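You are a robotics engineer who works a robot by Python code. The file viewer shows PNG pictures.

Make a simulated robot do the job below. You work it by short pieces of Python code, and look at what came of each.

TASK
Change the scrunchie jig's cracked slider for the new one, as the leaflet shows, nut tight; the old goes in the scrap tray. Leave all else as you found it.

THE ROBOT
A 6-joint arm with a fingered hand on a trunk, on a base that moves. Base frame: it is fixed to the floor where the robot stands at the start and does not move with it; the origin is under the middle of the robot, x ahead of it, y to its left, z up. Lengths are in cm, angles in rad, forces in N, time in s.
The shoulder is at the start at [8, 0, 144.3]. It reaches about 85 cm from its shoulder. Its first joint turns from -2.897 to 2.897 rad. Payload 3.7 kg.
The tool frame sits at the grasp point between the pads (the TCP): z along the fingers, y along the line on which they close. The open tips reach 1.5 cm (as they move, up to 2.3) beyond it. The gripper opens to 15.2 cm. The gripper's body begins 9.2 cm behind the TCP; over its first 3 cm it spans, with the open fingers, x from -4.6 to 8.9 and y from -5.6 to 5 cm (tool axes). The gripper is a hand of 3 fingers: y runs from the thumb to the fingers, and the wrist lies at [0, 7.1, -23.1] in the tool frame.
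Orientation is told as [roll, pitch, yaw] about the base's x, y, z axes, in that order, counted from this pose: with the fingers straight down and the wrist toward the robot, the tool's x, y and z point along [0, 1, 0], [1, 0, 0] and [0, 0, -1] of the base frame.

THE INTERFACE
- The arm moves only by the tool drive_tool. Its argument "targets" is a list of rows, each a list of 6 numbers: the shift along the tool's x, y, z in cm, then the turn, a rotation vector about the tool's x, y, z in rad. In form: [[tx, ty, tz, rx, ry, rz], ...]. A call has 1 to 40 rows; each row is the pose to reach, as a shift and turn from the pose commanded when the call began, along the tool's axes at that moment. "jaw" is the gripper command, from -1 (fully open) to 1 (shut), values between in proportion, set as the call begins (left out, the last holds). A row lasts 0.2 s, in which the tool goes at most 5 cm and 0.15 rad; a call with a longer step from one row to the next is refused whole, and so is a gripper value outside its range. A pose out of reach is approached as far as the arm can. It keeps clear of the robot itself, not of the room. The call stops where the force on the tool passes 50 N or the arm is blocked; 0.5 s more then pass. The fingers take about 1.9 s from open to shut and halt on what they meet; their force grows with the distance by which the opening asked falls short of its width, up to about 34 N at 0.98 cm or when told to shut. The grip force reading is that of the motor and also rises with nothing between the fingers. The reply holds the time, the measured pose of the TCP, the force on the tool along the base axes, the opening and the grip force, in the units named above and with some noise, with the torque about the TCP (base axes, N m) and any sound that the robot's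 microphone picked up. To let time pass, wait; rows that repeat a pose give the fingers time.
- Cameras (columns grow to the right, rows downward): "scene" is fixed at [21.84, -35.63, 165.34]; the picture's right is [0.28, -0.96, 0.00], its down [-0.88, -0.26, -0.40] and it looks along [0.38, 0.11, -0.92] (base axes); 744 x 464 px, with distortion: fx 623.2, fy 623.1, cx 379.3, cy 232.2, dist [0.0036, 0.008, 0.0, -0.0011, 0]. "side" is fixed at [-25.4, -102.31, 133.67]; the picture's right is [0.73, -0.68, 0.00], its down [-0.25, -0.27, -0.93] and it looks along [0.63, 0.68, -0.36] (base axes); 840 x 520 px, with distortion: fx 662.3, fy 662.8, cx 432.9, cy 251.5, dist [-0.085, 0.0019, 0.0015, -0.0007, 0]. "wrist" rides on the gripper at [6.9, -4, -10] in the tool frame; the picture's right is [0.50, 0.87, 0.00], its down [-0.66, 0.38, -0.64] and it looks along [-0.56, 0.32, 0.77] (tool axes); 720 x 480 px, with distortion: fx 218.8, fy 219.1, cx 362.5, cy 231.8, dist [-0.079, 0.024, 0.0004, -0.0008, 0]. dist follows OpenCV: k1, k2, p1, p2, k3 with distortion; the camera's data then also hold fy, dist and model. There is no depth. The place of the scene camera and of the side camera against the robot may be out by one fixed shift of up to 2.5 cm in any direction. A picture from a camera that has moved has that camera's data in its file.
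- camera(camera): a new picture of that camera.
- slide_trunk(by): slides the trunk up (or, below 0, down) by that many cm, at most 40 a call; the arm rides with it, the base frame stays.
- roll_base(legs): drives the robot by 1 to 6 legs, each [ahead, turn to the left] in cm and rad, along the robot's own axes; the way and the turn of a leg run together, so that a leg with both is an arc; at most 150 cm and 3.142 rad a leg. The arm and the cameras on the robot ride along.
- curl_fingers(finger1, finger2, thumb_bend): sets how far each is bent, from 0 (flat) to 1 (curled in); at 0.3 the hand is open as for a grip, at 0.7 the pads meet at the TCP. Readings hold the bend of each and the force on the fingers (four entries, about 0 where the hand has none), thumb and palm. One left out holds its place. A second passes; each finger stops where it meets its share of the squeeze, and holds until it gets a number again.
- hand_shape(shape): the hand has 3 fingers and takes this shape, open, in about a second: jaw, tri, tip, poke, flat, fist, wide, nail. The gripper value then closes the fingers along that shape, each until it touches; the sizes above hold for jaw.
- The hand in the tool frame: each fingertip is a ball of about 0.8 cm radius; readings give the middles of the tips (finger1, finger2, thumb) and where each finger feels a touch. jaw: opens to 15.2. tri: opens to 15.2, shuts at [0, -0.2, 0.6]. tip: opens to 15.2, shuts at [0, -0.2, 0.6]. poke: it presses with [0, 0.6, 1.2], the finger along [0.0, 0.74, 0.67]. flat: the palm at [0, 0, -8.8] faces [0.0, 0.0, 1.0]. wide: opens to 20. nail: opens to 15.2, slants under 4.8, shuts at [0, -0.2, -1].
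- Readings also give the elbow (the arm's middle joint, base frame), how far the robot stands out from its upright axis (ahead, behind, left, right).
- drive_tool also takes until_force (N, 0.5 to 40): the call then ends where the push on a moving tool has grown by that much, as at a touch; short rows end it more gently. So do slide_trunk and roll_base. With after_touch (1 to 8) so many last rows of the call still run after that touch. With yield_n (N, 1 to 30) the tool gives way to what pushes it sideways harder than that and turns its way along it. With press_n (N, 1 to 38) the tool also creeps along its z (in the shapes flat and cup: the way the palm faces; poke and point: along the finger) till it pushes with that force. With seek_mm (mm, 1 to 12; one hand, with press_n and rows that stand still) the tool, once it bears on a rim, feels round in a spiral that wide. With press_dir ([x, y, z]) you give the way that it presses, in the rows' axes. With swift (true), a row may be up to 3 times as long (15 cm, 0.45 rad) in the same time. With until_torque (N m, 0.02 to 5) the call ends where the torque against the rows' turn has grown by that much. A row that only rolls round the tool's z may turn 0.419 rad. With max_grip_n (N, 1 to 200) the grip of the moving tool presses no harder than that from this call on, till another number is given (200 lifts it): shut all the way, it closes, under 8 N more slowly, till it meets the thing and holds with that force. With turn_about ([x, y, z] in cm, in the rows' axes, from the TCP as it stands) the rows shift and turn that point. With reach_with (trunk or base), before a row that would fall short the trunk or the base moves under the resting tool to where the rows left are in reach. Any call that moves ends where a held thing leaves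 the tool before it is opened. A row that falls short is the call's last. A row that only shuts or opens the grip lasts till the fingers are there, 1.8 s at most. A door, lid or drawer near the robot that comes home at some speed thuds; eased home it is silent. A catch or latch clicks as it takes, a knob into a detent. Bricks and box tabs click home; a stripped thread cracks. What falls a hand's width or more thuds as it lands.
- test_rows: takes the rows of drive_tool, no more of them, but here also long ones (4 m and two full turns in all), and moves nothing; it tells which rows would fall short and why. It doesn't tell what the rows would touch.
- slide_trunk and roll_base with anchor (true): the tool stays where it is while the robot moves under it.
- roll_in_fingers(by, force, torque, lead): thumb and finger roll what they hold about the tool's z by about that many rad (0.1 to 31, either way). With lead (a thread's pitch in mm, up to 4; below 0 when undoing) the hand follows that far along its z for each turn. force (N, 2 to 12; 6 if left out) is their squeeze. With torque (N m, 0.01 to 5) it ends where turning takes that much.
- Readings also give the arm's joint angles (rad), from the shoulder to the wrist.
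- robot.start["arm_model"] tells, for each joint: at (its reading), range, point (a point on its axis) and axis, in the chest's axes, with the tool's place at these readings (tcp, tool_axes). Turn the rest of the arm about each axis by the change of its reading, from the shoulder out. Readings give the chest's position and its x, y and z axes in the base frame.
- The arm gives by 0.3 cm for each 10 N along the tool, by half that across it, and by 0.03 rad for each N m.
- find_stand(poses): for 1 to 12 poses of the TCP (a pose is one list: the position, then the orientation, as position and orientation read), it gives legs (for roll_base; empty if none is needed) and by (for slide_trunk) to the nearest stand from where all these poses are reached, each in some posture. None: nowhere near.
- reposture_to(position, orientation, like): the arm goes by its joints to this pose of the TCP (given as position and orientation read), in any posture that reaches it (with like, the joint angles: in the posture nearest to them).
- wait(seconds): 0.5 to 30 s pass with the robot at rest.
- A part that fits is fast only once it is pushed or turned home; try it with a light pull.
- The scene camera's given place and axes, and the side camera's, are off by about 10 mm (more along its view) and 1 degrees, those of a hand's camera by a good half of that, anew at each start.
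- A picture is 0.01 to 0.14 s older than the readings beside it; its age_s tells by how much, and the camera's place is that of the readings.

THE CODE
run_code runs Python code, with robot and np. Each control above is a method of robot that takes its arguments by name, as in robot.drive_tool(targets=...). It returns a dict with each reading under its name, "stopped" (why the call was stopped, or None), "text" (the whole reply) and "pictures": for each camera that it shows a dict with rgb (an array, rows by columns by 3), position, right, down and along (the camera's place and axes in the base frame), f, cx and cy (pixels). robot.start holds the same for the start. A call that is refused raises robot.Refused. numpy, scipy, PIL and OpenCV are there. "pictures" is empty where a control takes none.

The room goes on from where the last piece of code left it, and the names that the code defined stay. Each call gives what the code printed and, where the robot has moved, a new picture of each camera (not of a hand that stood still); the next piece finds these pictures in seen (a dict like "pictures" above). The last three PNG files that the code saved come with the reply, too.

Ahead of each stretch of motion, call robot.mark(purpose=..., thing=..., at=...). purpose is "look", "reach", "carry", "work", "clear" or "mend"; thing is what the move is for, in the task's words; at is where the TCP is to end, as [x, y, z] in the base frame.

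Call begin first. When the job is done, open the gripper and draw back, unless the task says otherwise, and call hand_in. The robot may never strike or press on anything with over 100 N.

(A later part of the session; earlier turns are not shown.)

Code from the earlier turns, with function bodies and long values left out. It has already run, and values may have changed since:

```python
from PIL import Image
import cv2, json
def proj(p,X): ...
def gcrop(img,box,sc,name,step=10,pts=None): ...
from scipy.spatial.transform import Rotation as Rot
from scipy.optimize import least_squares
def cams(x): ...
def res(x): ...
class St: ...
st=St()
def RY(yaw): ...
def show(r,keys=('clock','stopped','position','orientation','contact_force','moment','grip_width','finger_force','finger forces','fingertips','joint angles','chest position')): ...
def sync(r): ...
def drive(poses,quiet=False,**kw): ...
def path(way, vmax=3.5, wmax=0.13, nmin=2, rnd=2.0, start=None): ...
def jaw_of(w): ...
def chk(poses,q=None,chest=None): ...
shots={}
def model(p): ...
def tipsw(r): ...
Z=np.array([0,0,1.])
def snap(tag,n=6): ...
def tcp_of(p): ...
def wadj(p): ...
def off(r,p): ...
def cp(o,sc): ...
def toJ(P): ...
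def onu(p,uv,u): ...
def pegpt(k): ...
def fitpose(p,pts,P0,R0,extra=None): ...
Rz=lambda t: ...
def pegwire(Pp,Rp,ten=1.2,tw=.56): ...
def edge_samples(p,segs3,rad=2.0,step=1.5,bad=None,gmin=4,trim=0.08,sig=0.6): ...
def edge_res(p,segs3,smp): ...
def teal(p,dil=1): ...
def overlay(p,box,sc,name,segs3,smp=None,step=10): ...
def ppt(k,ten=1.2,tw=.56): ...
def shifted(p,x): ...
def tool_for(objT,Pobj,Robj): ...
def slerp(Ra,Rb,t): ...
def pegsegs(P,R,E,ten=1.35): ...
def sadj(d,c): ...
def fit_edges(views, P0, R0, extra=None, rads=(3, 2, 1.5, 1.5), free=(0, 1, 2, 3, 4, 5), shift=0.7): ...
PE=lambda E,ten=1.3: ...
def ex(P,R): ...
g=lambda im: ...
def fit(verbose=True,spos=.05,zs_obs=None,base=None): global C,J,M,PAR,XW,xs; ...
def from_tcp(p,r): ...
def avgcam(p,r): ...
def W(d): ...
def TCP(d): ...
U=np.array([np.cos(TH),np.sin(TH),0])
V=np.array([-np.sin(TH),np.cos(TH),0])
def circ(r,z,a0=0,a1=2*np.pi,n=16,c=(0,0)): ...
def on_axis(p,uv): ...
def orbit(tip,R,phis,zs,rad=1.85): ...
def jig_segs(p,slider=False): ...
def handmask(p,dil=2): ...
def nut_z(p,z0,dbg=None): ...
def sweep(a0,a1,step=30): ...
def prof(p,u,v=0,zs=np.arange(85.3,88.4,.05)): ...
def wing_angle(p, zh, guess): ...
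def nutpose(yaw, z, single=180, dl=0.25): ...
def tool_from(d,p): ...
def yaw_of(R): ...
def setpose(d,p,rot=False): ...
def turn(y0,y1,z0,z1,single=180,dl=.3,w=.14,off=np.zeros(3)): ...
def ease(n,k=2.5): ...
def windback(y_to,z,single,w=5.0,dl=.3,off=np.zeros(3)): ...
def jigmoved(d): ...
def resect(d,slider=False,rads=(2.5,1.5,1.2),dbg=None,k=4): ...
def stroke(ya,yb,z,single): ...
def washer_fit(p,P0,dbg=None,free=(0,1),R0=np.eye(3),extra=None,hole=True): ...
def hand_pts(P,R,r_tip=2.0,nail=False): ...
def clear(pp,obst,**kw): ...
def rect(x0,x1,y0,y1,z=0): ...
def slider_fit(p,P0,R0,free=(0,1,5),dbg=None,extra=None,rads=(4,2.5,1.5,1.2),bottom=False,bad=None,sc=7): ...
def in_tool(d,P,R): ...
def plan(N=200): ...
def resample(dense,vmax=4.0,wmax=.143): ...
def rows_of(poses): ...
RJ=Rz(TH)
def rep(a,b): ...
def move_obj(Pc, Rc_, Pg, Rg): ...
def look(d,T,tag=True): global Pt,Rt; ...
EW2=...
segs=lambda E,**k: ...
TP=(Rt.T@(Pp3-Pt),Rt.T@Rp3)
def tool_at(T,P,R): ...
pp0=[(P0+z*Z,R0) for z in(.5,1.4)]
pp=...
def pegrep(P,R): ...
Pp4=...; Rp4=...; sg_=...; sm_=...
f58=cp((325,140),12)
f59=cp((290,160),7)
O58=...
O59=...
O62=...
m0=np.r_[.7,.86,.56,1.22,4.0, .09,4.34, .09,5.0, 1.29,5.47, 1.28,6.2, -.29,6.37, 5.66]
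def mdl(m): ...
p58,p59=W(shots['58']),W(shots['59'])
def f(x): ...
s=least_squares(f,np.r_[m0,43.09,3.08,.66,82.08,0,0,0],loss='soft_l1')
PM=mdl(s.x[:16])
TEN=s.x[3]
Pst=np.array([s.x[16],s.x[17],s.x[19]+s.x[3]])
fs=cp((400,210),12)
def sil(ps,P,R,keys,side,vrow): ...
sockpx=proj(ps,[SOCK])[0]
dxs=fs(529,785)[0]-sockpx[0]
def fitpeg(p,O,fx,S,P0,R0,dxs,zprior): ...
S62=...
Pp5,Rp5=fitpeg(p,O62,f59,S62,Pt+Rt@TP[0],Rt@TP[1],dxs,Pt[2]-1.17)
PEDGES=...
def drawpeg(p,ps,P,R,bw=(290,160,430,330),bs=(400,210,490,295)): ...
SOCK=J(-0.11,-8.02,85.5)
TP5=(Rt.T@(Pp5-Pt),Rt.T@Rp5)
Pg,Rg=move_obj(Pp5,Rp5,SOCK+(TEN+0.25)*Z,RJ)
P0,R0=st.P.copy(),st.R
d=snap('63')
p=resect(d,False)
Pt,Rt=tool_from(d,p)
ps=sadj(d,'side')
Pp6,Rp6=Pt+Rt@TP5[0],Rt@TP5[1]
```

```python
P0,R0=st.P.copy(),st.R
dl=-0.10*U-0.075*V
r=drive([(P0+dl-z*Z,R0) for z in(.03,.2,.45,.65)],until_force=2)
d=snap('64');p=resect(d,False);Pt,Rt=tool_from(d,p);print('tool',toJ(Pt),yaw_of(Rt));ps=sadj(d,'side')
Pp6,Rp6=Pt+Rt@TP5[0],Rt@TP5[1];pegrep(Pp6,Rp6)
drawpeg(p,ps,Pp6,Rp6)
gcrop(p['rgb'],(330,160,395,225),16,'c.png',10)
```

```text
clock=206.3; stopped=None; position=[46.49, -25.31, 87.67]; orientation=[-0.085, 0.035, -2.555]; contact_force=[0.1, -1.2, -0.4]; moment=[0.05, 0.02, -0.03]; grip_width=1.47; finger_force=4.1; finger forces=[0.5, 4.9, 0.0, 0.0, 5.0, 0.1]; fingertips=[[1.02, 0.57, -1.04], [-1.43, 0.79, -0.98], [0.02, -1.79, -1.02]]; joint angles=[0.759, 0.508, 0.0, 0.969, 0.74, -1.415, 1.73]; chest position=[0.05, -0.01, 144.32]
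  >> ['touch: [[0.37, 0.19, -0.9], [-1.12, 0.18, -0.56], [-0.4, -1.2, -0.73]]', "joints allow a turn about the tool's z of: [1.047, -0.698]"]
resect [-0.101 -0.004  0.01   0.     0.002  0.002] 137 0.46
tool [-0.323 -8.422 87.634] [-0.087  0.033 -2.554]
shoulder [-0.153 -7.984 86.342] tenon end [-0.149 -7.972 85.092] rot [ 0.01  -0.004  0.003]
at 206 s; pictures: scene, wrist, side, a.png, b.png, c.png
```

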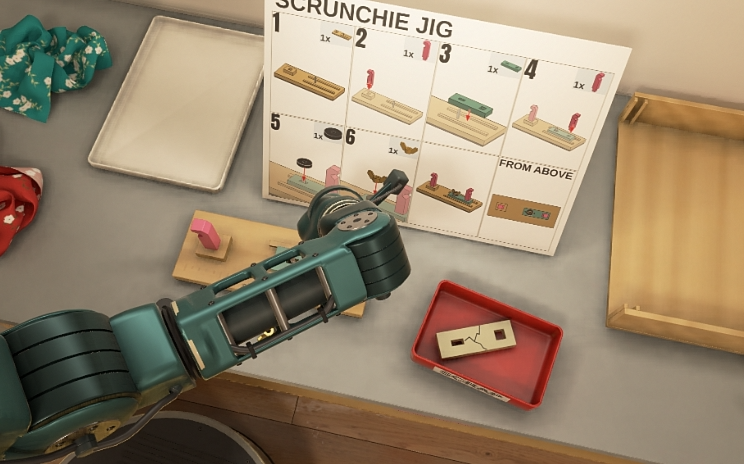

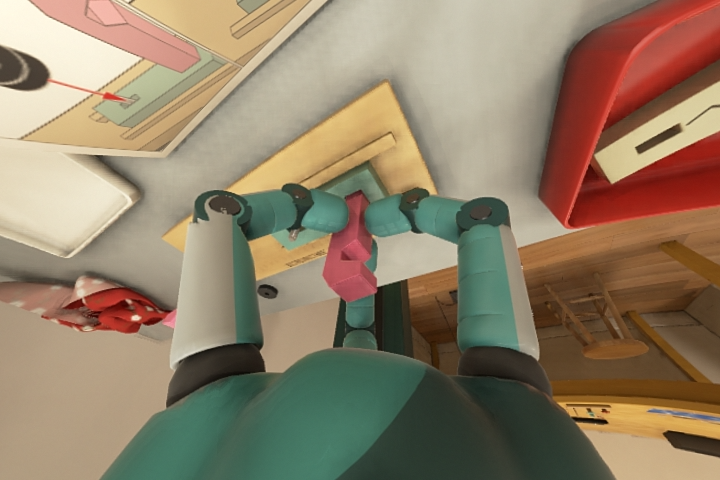

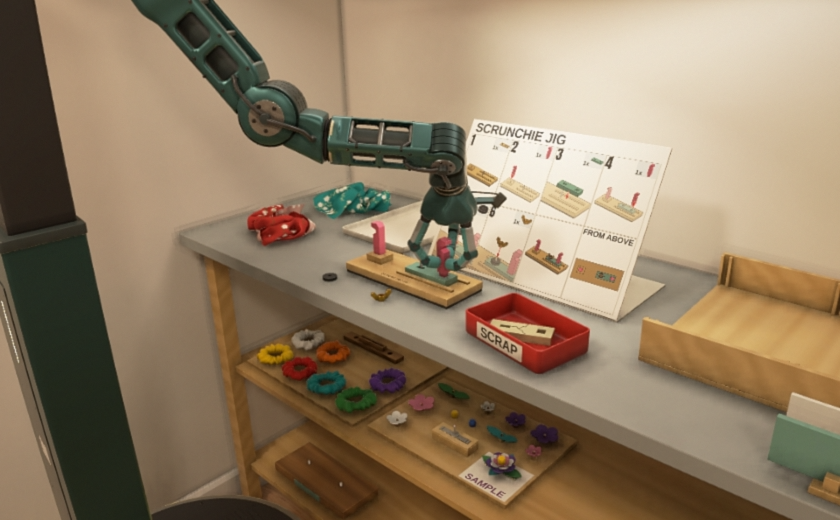

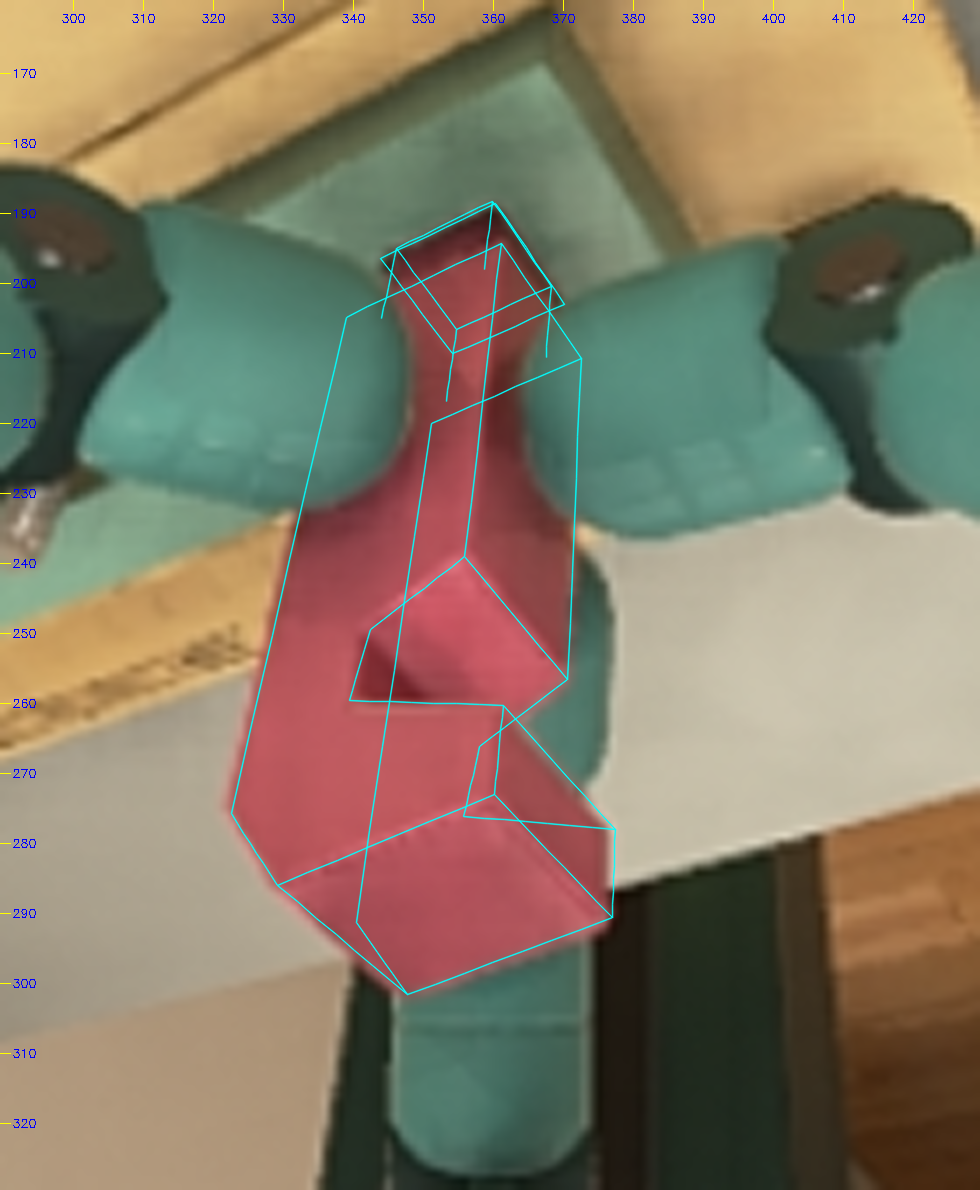

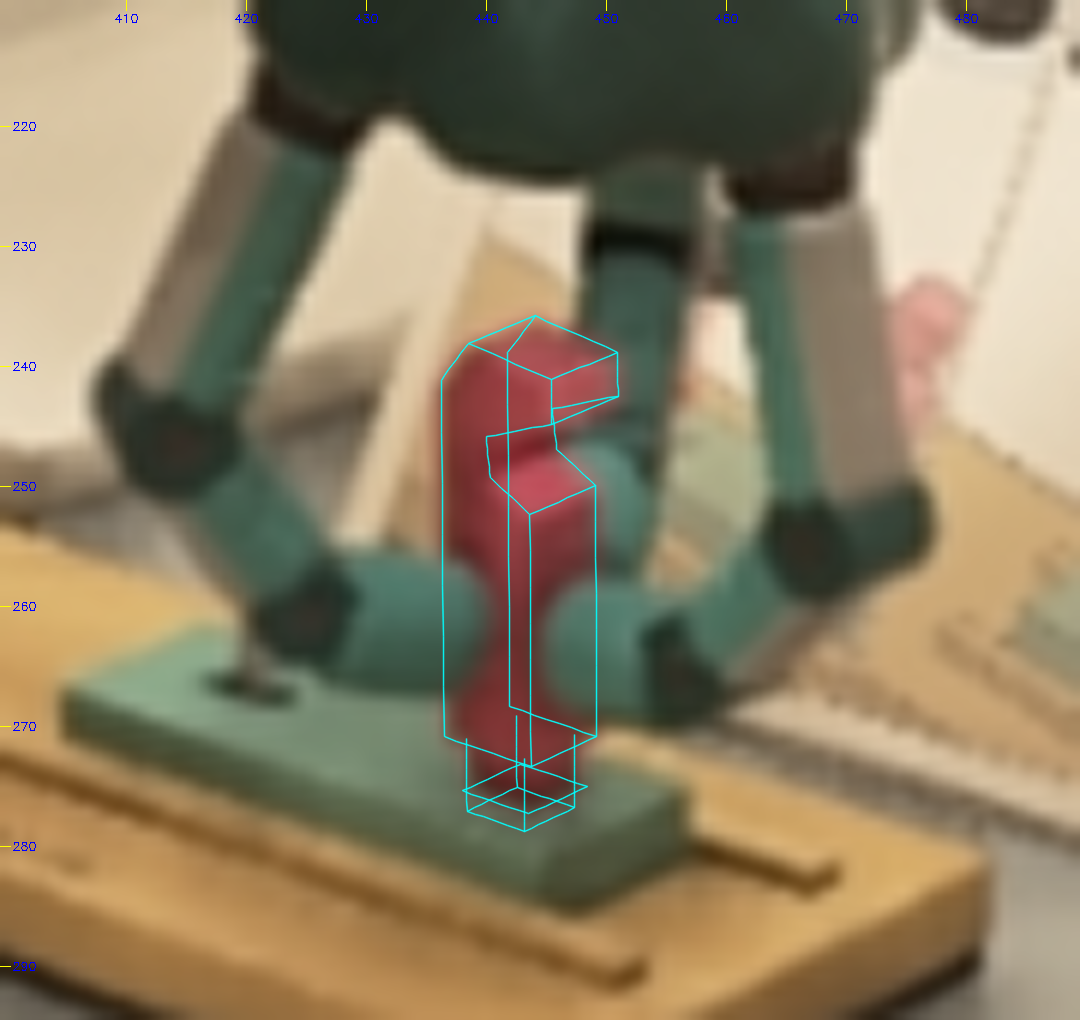

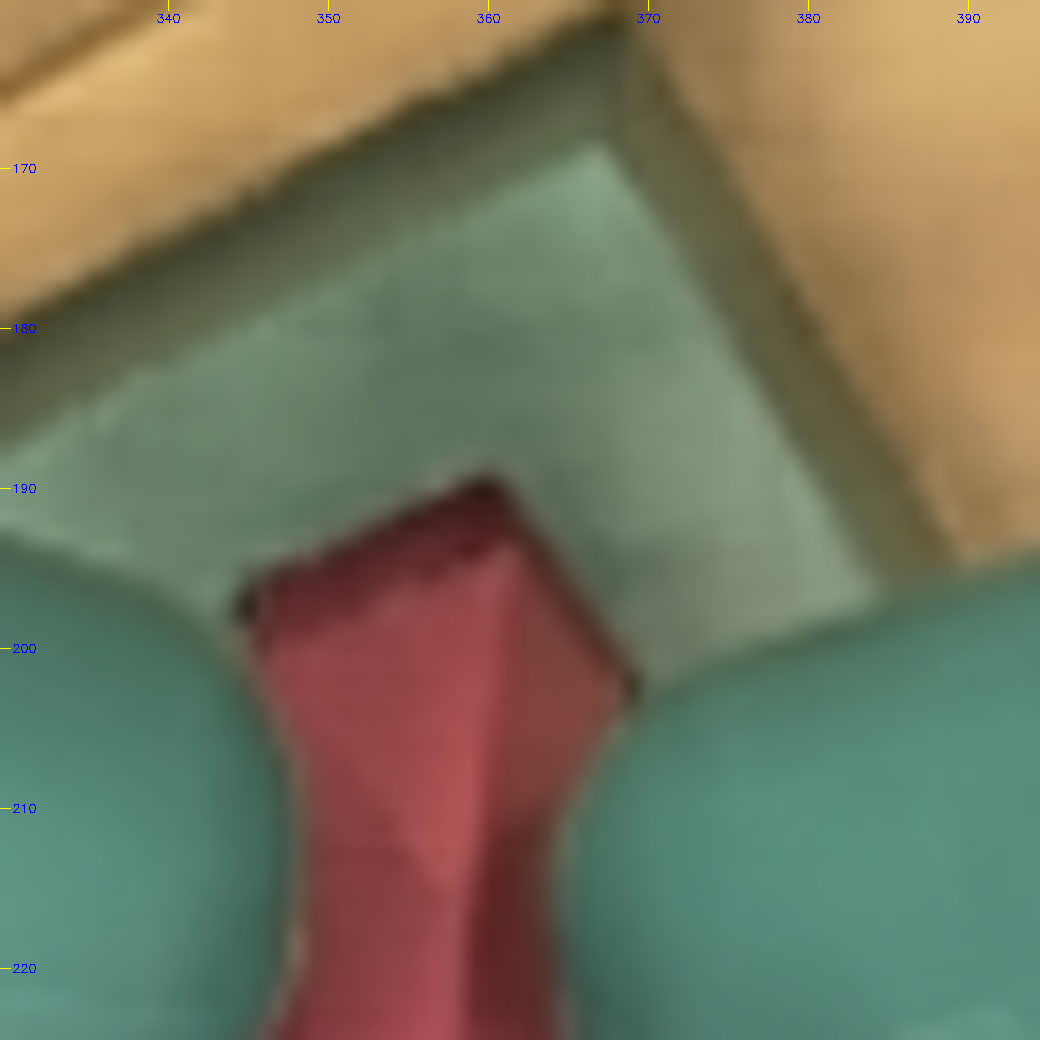

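```python
P0,R0=st.P.copy(),st.R
robot.mark(purpose='work',thing='hook peg',at=[float(x) for x in P0-0.9*Z])
r=drive([(P0+0.04*U-z*Z,R0) for z in(.3,.6,.8,.95,1.1,1.25,1.4)],until_force=6)
d=snap('65');p=resect(d,False);Pt,Rt=tool_from(d,p);print('tool',toJ(Pt),yaw_of(Rt));ps=sadj(d,'side')
Pp6,Rp6=Pt+Rt@TP5[0],Rt@TP5[1];pegrep(Pp6,Rp6)
drawpeg(p,ps,Pp6,Rp6)
gcrop(p['rgb'],(330,160,395,225),16,'c.png',10)
```

```text
clock=208.1; stopped=None; position=[46.56, -25.45, 86.5]; orientation=[-0.083, 0.037, -2.56]; contact_force=[-0.1, 0.6, 5.2]; moment=[0.02, 0.03, 0.0]; grip_width=1.58; finger_force=6.2; finger forces=[1.4, 7.5, 0.0, 0.0, 7.8, 0.1]; fingertips=[[0.9, 0.49, -1.18], [-1.44, 0.81, -1.13], [-0.04, -1.69, -1.08]]; joint angles=[0.759, 0.527, 0.0, 0.892, 0.749, -1.368, 1.689]; chest position=[-0.01, 0.03, 144.32]
  >> ['touch: [[0.27, 0.23, -1.08], [-1.11, 0.17, -0.58], [-0.39, -1.25, -0.55]]', "joints allow a turn about the tool's z of: [1.047, -0.524]"]
resect [-0.062  0.009 -0.008  0.001  0.001  0.002] 125 0.45
tool [-0.18  -8.507 86.514] [-0.084  0.036 -2.556]
shoulder [-0.004 -8.071 85.222] tenon end [ 0.005 -8.06  83.973] rot [ 0.009 -0.008  0.001]
at 208 s; pictures: scene, wrist, side, a.png, b.png, c.png
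```

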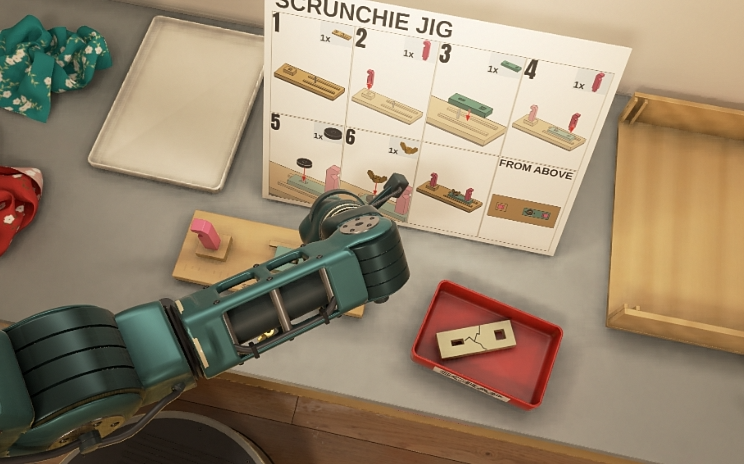

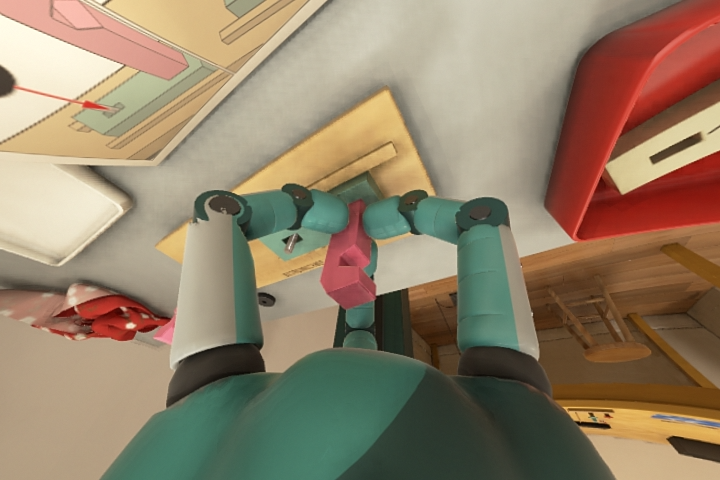

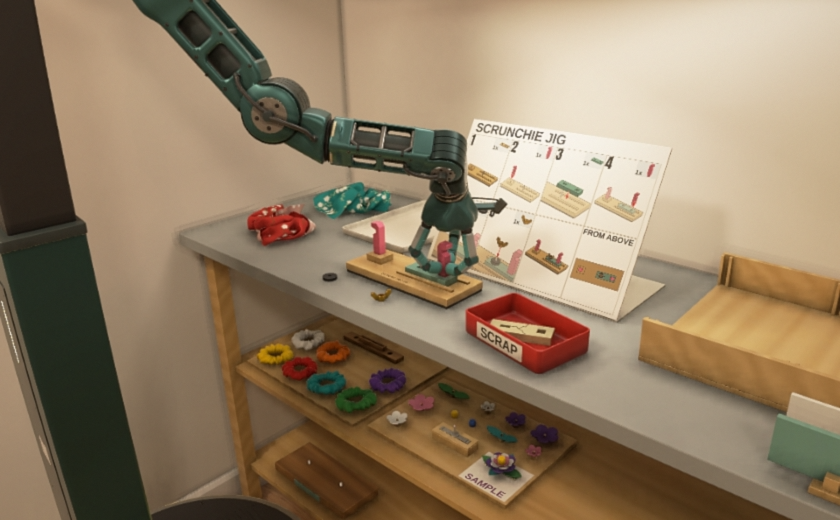

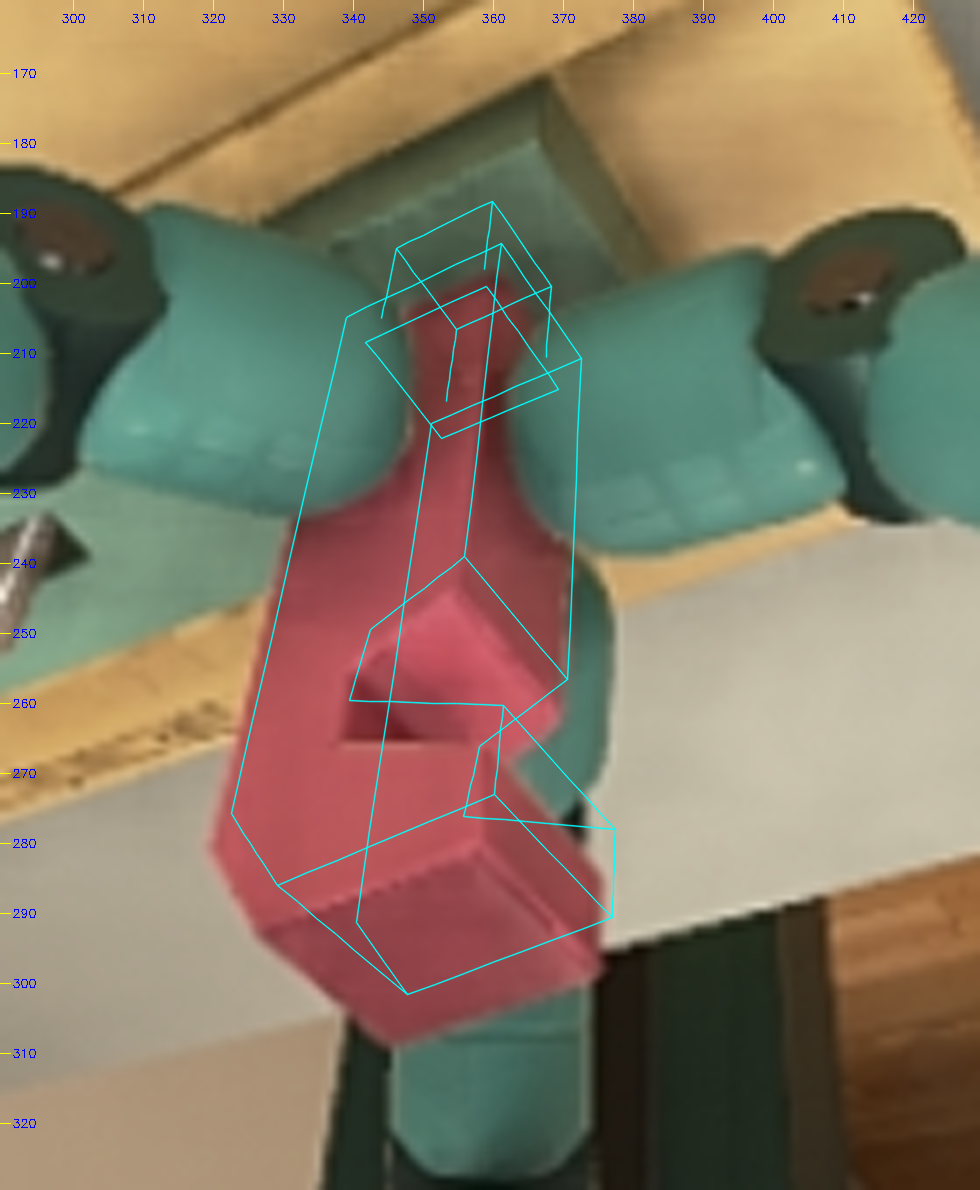

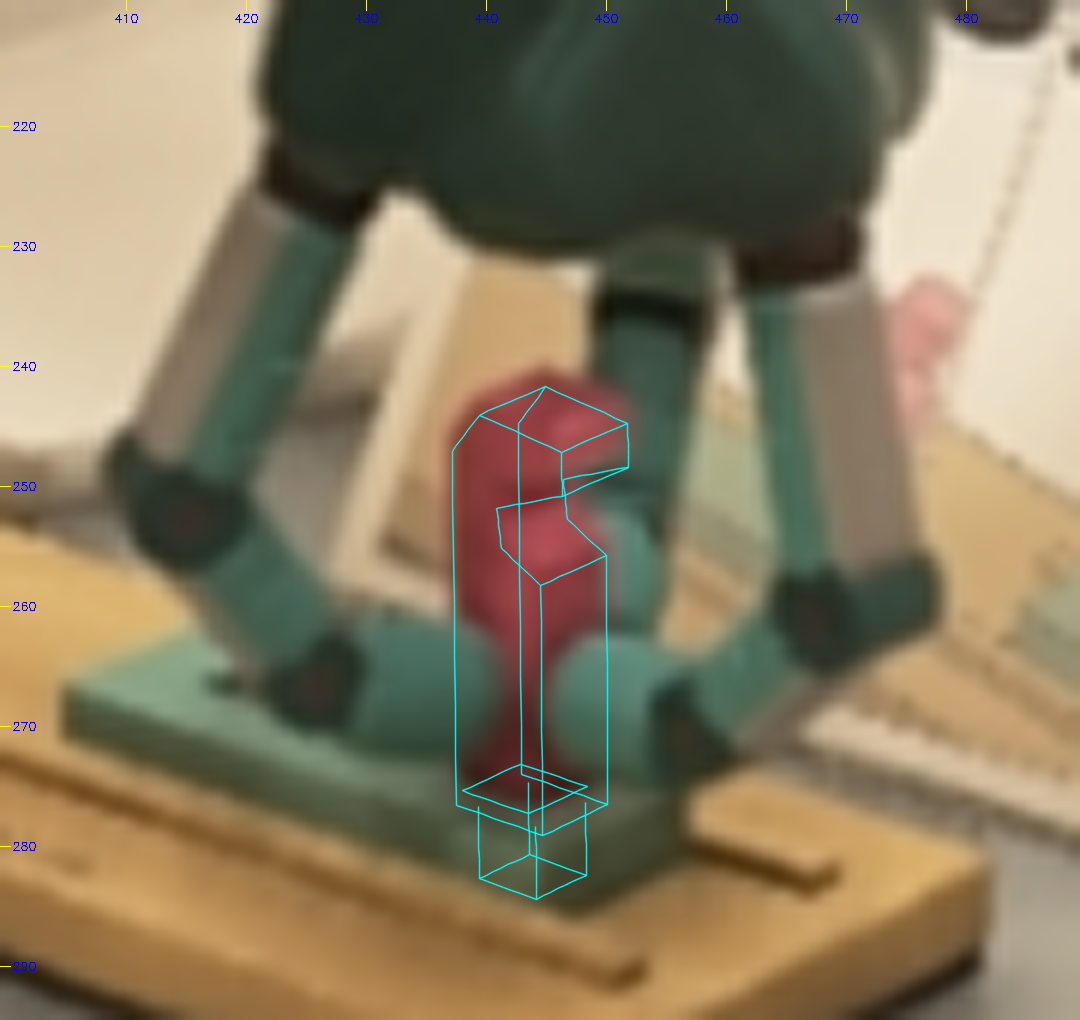

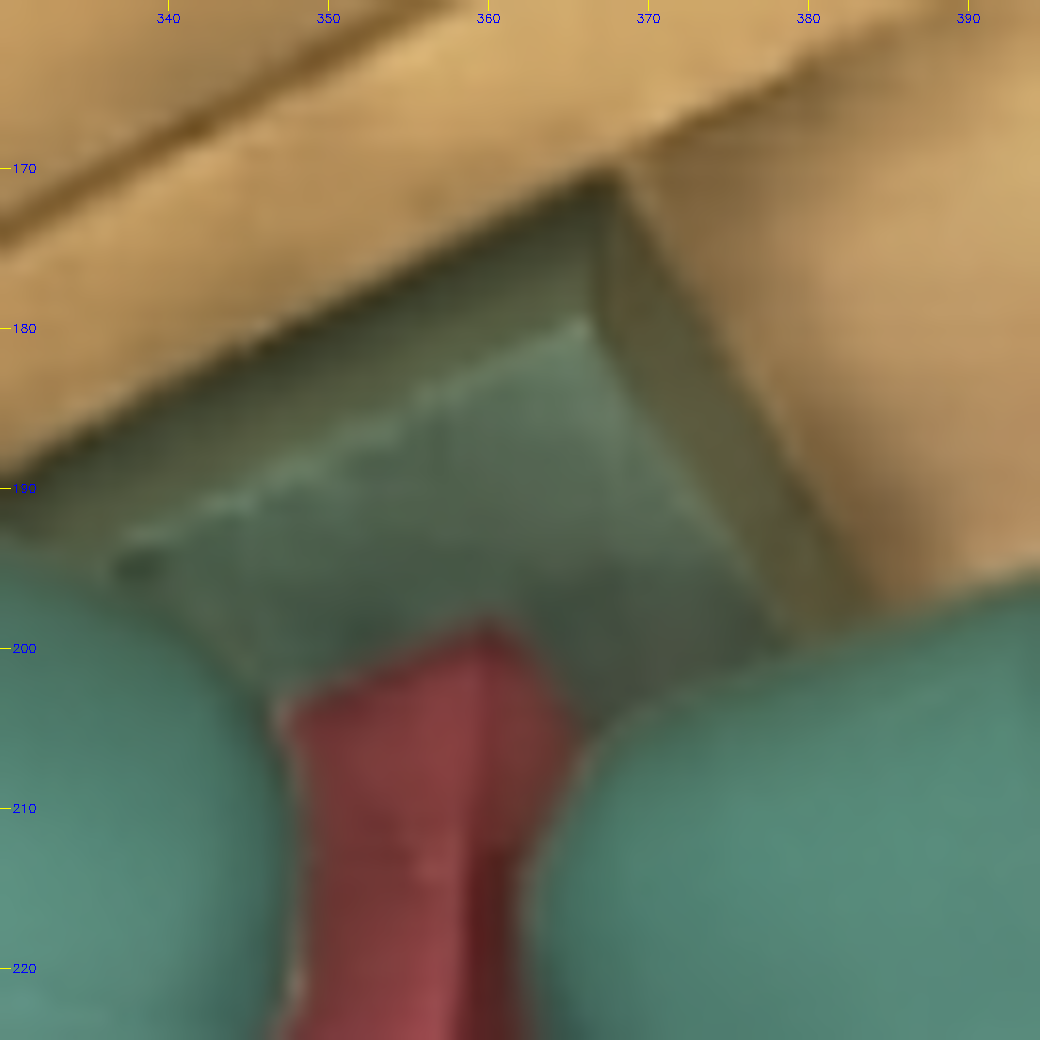

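```python
for k in list(shots)[:22]:
    r_=shots[k].get('r')
    if r_: print(k,r_.get('clock'),r_.get('position'),r_.get('contact_force'),r_.get('grip_width'),r_.get('finger forces'),r_.get('stopped'),[l for l in r_['text'].split('\n') if 'sound' in l or 'mean' in l or 'click' in l])
```

```text
1 3.6 [46.39, -25.65, 95.45] [0.2, 0.2, 0.4] 4.96 [0.0, 0.0, 0.0, 0.0, 0.0, 0.1] None []
2 5.4 [46.41, -24.95, 88.29] [-0.1, 0.1, 0.2] 3.98 [0.0, 0.1, 0.0, 0.0, 0.0, 0.0] None []
3 7.5 [46.39, -24.97, 88.27] [-0.9, -1.1, 0.2] 1.68 [10.6, 11.6, 0.0, 0.0, 12.0, 0.0] None ['mean force: [-0.1, -0.33, 0.35]']
4 9.8 [46.46, -24.99, 91.25] [0.5, 1.3, 0.2] 1.73 [10.0, 11.3, 0.0, 0.1, 2.6, 0.1] None []
5 13.3 [43.45, 2.44, 86.7] [-0.9, 0.0, -0.4] 1.65 [15.7, 16.3, 0.0, 0.0, 3.4, 0.1] None []
6 16.4 [43.4, 2.46, 85.47] [0.9, -0.2, 0.7] 1.6 [16.4, 16.7, 0.1, 0.1, 2.1, 0.0] None []
7 17.3 [43.41, 2.45, 85.46] [-0.7, -0.2, -0.3] 1.73 [16.7, 16.7, 0.0, 0.0, 1.7, 0.1] stopped in row 2: the force on the tool changed by as much as was asked; the commanded pose now lies on the row's line, as far along as the tool got []
8 18.8 [43.41, 2.46, 85.46] [-0.1, 0.0, 1.2] 1.73 [16.7, 16.7, 0.0, 0.1, 1.5, 0.0] None ['mean force: [-0.12, 0.16, 1.34]']
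9 20.3 [43.41, 2.45, 85.43] [0.3, 0.3, 0.2] 4.68 [0.1, 0.0, 0.0, 0.1, 0.0, 0.0] None ['mean force: [0.05, 0.19, 0.68]']
10 24.9 [45.93, -19.47, 90.54] [-0.4, -0.7, -1.0] 4.72 [0.1, 0.0, 0.0, 0.1, 0.1, 0.0] None []
11 26.7 [45.94, -19.36, 87.5] [0.8, 0.9, 0.0] 4.72 [0.0, 0.0, 0.0, 0.0, 0.0, 0.0] None []
12 28.6 [45.89, -19.45, 87.61] [-1.2, 0.3, 2.3] 1.7 [4.9, 2.8, 0.1, 0.1, 3.1, 0.0] None ['mean force: [-0.44, -0.19, 0.49]']
13 63.9 [46.52, -19.39, 87.87] [0.0, -1.3, 0.6] 2.26 [0.0, 0.1, 0.1, 0.0, 0.4, 0.0] None ['mean force: [0.37, -0.43, 0.33]']
14 66.2 [43.7, -20.59, 88.09] [0.1, 0.8, 0.5] 6.94 [0.0, 0.0, 0.1, 0.0, 0.0, 0.0] None []
15 69.3 [40.19, -18.41, 88.18] [0.5, 1.1, 1.5] 6.88 [0.0, 1.4, 0.1, 0.0, 0.0, 0.0] None []
16 74.0 [43.46, -20.53, 88.41] [-0.1, -2.1, 0.2] 7.18 [0.0, 1.3, 0.1, 0.1, 0.0, 0.0] None []
17 78.2 [40.97, -17.92, 88.34] [1.0, 1.2, -1.0] 7.06 [0.0, 1.9, 0.0, 0.0, 0.0, 0.0] None []
18 80.0 [46.28, -19.01, 87.96] [-0.1, -0.6, 0.0] 7.0 [0.1, 0.0, 0.0, 0.1, 0.0, 0.0] None []
19 83.1 [46.04, -19.06, 88.06] [0.5, 1.9, -0.4] 0.96 [6.5, 6.1, 0.0, 0.0, 6.6, 0.0] None ['mean force: [0.37, 1.77, 0.79]']
20 87.2 [45.64, -19.21, 88.22] [1.2, -2.2, -3.8] 0.91 [4.3, 4.0, 0.0, 0.0, 8.2, 0.0] None ['mean force: [1.47, -2.77, -3.21]']
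21 91.6 [45.91, -19.22, 88.17] [1.1, -0.3, -0.4] 4.98 [0.0, 0.0, 0.0, 0.0, 0.1, 0.0] None []
22 98.8 [45.94, -19.6, 88.48] [0.7, -0.4, -0.4] 0.67 [3.8, 8.1, 0.0, 0.0, 6.7, 0.0] None ['mean force: [0.41, -0.09, -0.4]']
at 208 s; pictures: none, as the robot has not moved
```

```python
P0,R0=st.P.copy(),st.R
r=drive([(P0-z*Z,R0) for z in(.2,.4,.55,.55,.55)])
d65b=snap('65b',3)
r=drive([(P0-z*Z,R0) for z in(.1,-.3,-.62,-.62,-.62)])
d=snap('66');p=resect(d,False);Pt,Rt=tool_from(d,p);print('tool',toJ(Pt),yaw_of(Rt));ps=sadj(d,'side')
A=[cv2.resize(shots[k]['side']['rgb'][230:295,400:470],None,fx=9,fy=9,interpolation=cv2.INTER_CUBIC) for k in('65b','66')]
B=[cv2.resize(shots[k]['wrist']['rgb'][160:225,325:395],None,fx=9,fy=9,interpolation=cv2.INTER_CUBIC) for k in('65b','66')]
Image.fromarray(np.vstack([np.hstack(A),np.hstack(B)])).save('a.png')
```

```text
clock=209.6; stopped=None; position=[46.6, -25.3, 86.09]; orientation=[-0.084, 0.037, -2.56]; contact_force=[-0.3, 0.0, 4.9]; moment=[0.0, -0.01, 0.01]; grip_width=1.58; finger_force=6.3; finger forces=[0.5, 7.1, 0.1, 0.0, 7.5, 0.0]; fingertips=[[0.9, 0.45, -1.05], [-1.34, 0.77, -0.97], [0.02, -1.79, -1.11]]; joint angles=[0.759, 0.536, 0.0, 0.857, 0.754, -1.349, 1.67]; chest position=[-0.0, 0.03, 144.32]
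  >> ['mean force: [0.07, -0.34, 4.55]', 'touch: [[0.26, 0.19, -1.03], [-1.23, 0.15, -0.47], [-0.43, -1.16, -0.6]]', "joints allow a turn about the tool's z of: [1.047, -0.349]"]
clock=210.7; stopped=None; position=[46.39, -25.22, 86.84]; orientation=[-0.087, 0.036, -2.559]; contact_force=[0.6, -0.2, 0.4]; moment=[0.03, 0.0, -0.02]; grip_width=1.57; finger_force=3.3; finger forces=[0.2, 3.9, 0.0, 0.0, 3.8, 0.0]; fingertips=[[1.02, 0.42, -1.15], [-1.34, 0.77, -0.97], [-0.05, -1.66, -1.17]]; joint angles=[0.756, 0.515, 0.0, 0.93, 0.744, -1.389, 1.71]; chest position=[0.05, -0.01, 144.32]
  >> ['mean force: [-0.22, 0.21, 0.01]', 'touch: [-, [-1.17, 0.12, -0.93], [-0.35, -1.17, -0.99]]', "joints allow a turn about the tool's z of: [1.047, -0.524]"]
resect [-0.006  0.028  0.009  0.001  0.001  0.001] 125 0.33
tool [-0.274 -8.303 86.801] [-0.087  0.036 -2.555]
at 211 s; pictures: scene, wrist, side, a.png
```

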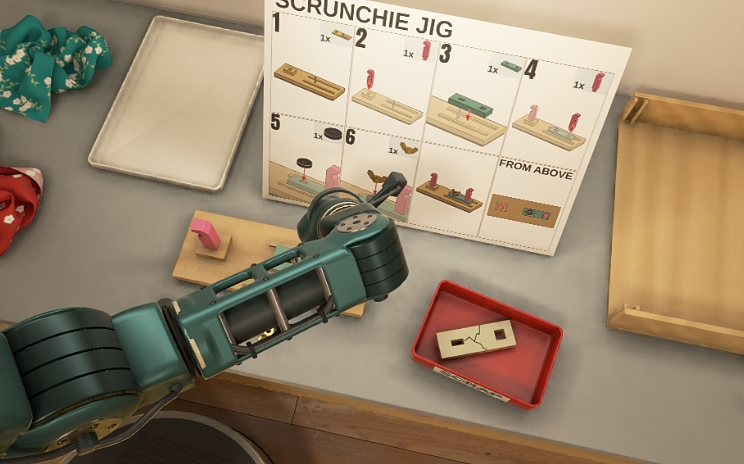

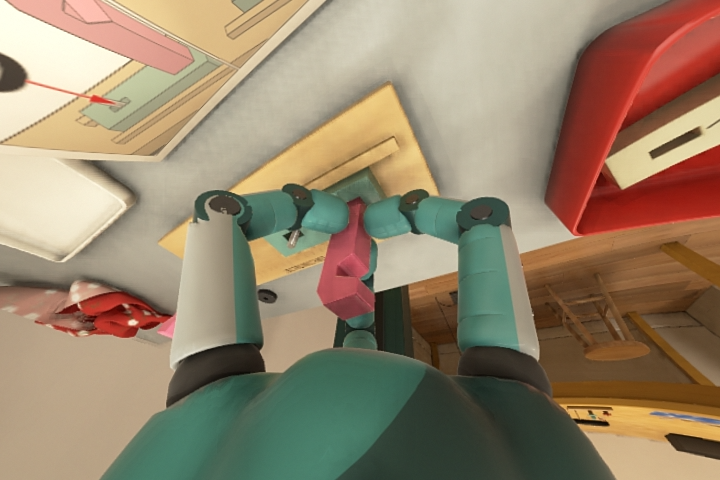

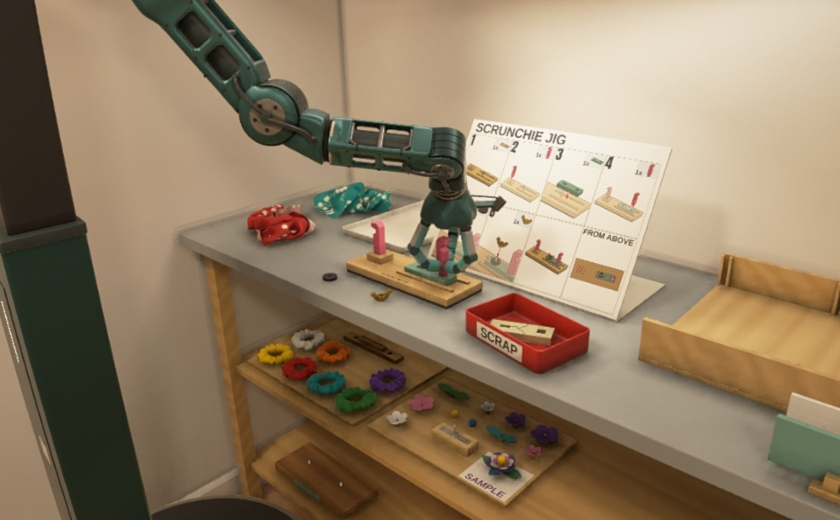

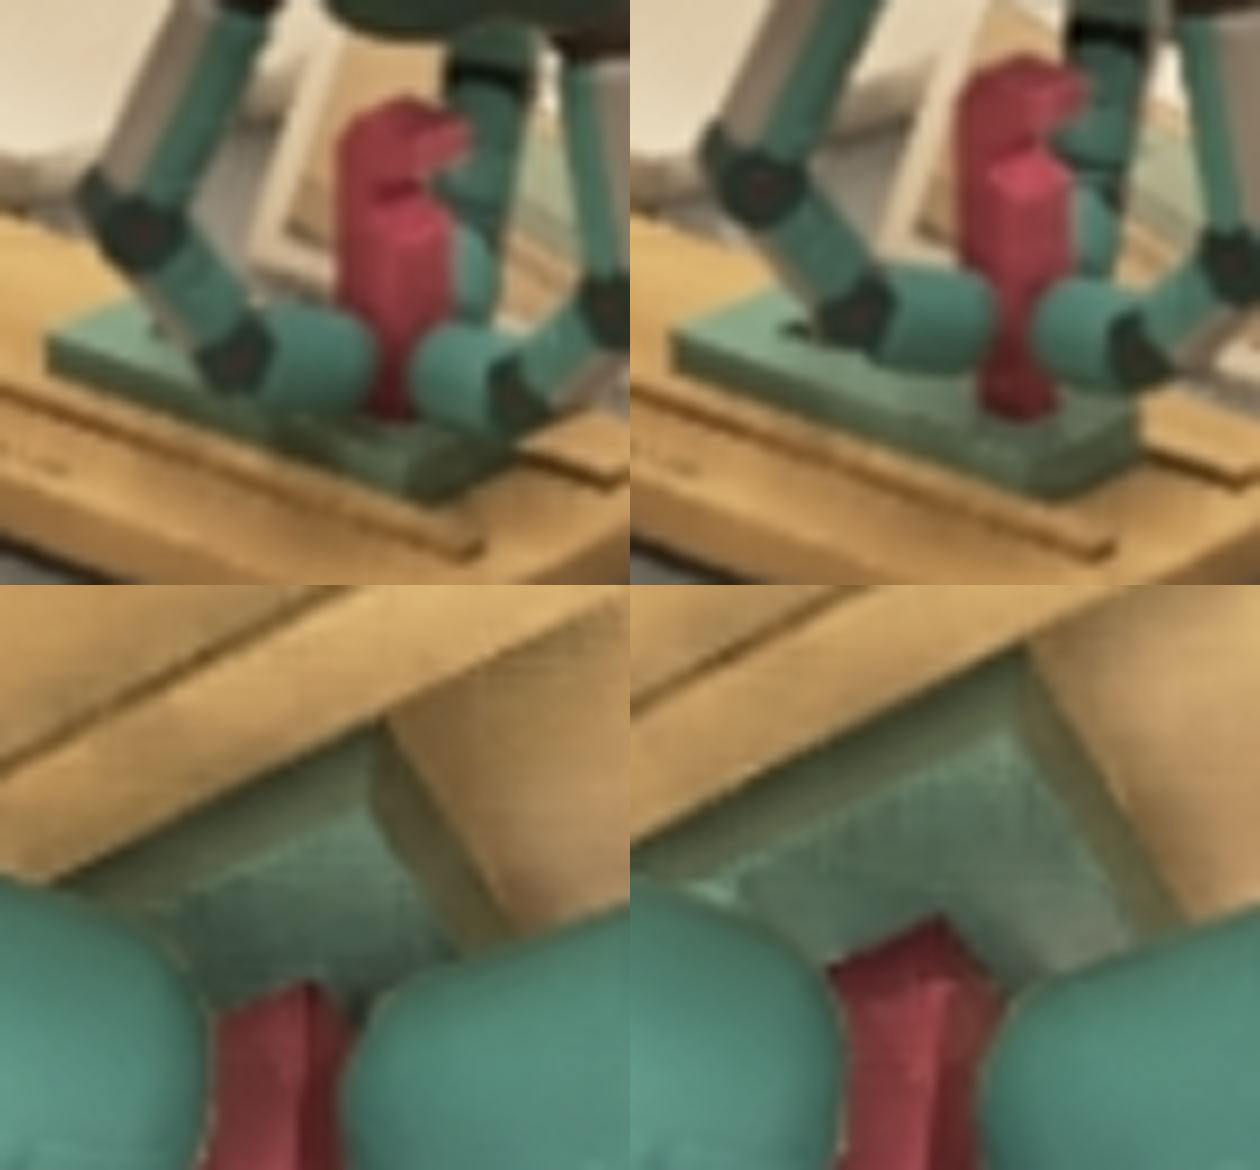

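```python
ims=[robot.start['pictures']['side']['rgb'],shots['1']['side']['rgb'],shots['2']['side']['rgb'],shots['65']['side']['rgb'],shots['65b']['side']['rgb']]
A=[cv2.resize(np.ascontiguousarray(i[232:287,430:458]),None,fx=11,fy=11,interpolation=cv2.INTER_CUBIC) for i in ims]
im=np.hstack(A)
for y in (88,200,300): im[y,::3]=(0,255,255)
Image.fromarray(im).save('a.png')
for i in ims:
    x=i.astype(float);rd=(x[...,0]-x[...,1])/(x[...,0]+x[...,1]);print(rd[236:246,443:448].mean(1).round(2), rd[247:256,448:451].mean(1).round(2))
```

```text
[0.09 0.09 0.1  0.12 0.15 0.19 0.22 0.23 0.26 0.33] [0.32 0.23 0.15 0.11 0.13 0.18 0.24 0.29 0.33]
[0.07 0.09 0.11 0.13 0.17 0.21 0.24 0.26 0.28 0.33] [0.32 0.23 0.14 0.1  0.12 0.17 0.23 0.29 0.32]
[0.1  0.1  0.1  0.12 0.16 0.23 0.28 0.3  0.31 0.34] [0.04 0.03 0.03 0.05 0.08 0.08 0.05 0.02 0.01]
[0.09 0.09 0.09 0.1  0.14 0.25 0.35 0.38 0.39 0.38] [ 0.29  0.19  0.09 -0.01  0.    0.07  0.14  0.2   0.25]
[0.09 0.09 0.1  0.1  0.14 0.25 0.36 0.4  0.41 0.39] [ 0.25  0.14  0.03 -0.04  0.    0.12  0.21  0.25  0.25]
at 211 s; pictures: a.png
```

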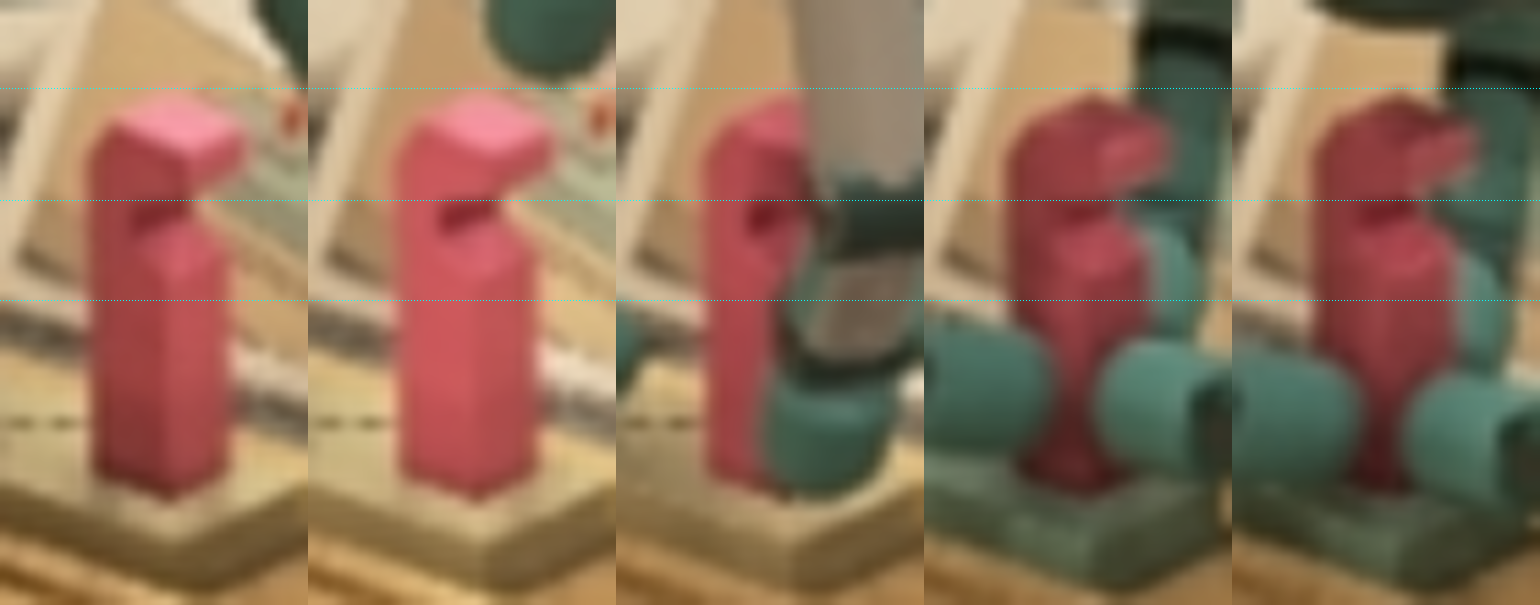

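```python
P0,R0=st.P.copy(),st.R
dl=0.08*U-0.2*V
r=drive([(P0,R0)]+[(P0+dl*w-z*Z,R0) for w,z in((.5,.2),(1,.5),(1,.8),(1,1.05),(1,1.3),(1,1.5),(1,1.7))],jaw=1,max_grip_n=18,until_force=12)
d=snap('67');p=resect(d,False);Pt,Rt=tool_from(d,p);print('tool',toJ(Pt),yaw_of(Rt));ps=sadj(d,'side')
A=[cv2.resize(shots[k]['side']['rgb'][230:295,400:470],None,fx=9,fy=9,interpolation=cv2.INTER_CUBIC) for k in('65b','67')]
B=[cv2.resize(shots[k]['wrist']['rgb'][160:225,325:395],None,fx=9,fy=9,interpolation=cv2.INTER_CUBIC) for k in('65b','67')]
Image.fromarray(np.vstack([np.hstack(A),np.hstack(B)])).save('a.png')
```

```text
clock=212.8; stopped=None; position=[46.73, -25.74, 85.81]; orientation=[-0.082, 0.04, -2.558]; contact_force=[-1.2, -0.7, 10.5]; moment=[0.09, 0.02, 0.02]; grip_width=1.44; finger_force=17.6; finger forces=[9.1, 20.9, 0.1, 0.0, 20.1, 0.1]; fingertips=[[0.65, 0.37, -1.3], [-1.34, 0.77, -0.97], [-0.05, -1.66, -1.17]]; joint angles=[0.761, 0.557, 0.0, 0.805, 0.759, -1.33, 1.646]; chest position=[-0.12, 0.14, 144.4]
  >> ['touch: [[0.08, 0.23, -0.82], [-1.2, 0.23, -0.4], [-0.34, -1.18, -0.47]]', "joints allow a turn about the tool's z of: [1.047, -0.349]"]
resect [-0.107  0.033 -0.011  0.001  0.002  0.002] 117 0.47
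tool [-0.098 -8.822 85.79 ] [-0.084  0.038 -2.555]
at 213 s; pictures: scene, wrist, side, a.png
```

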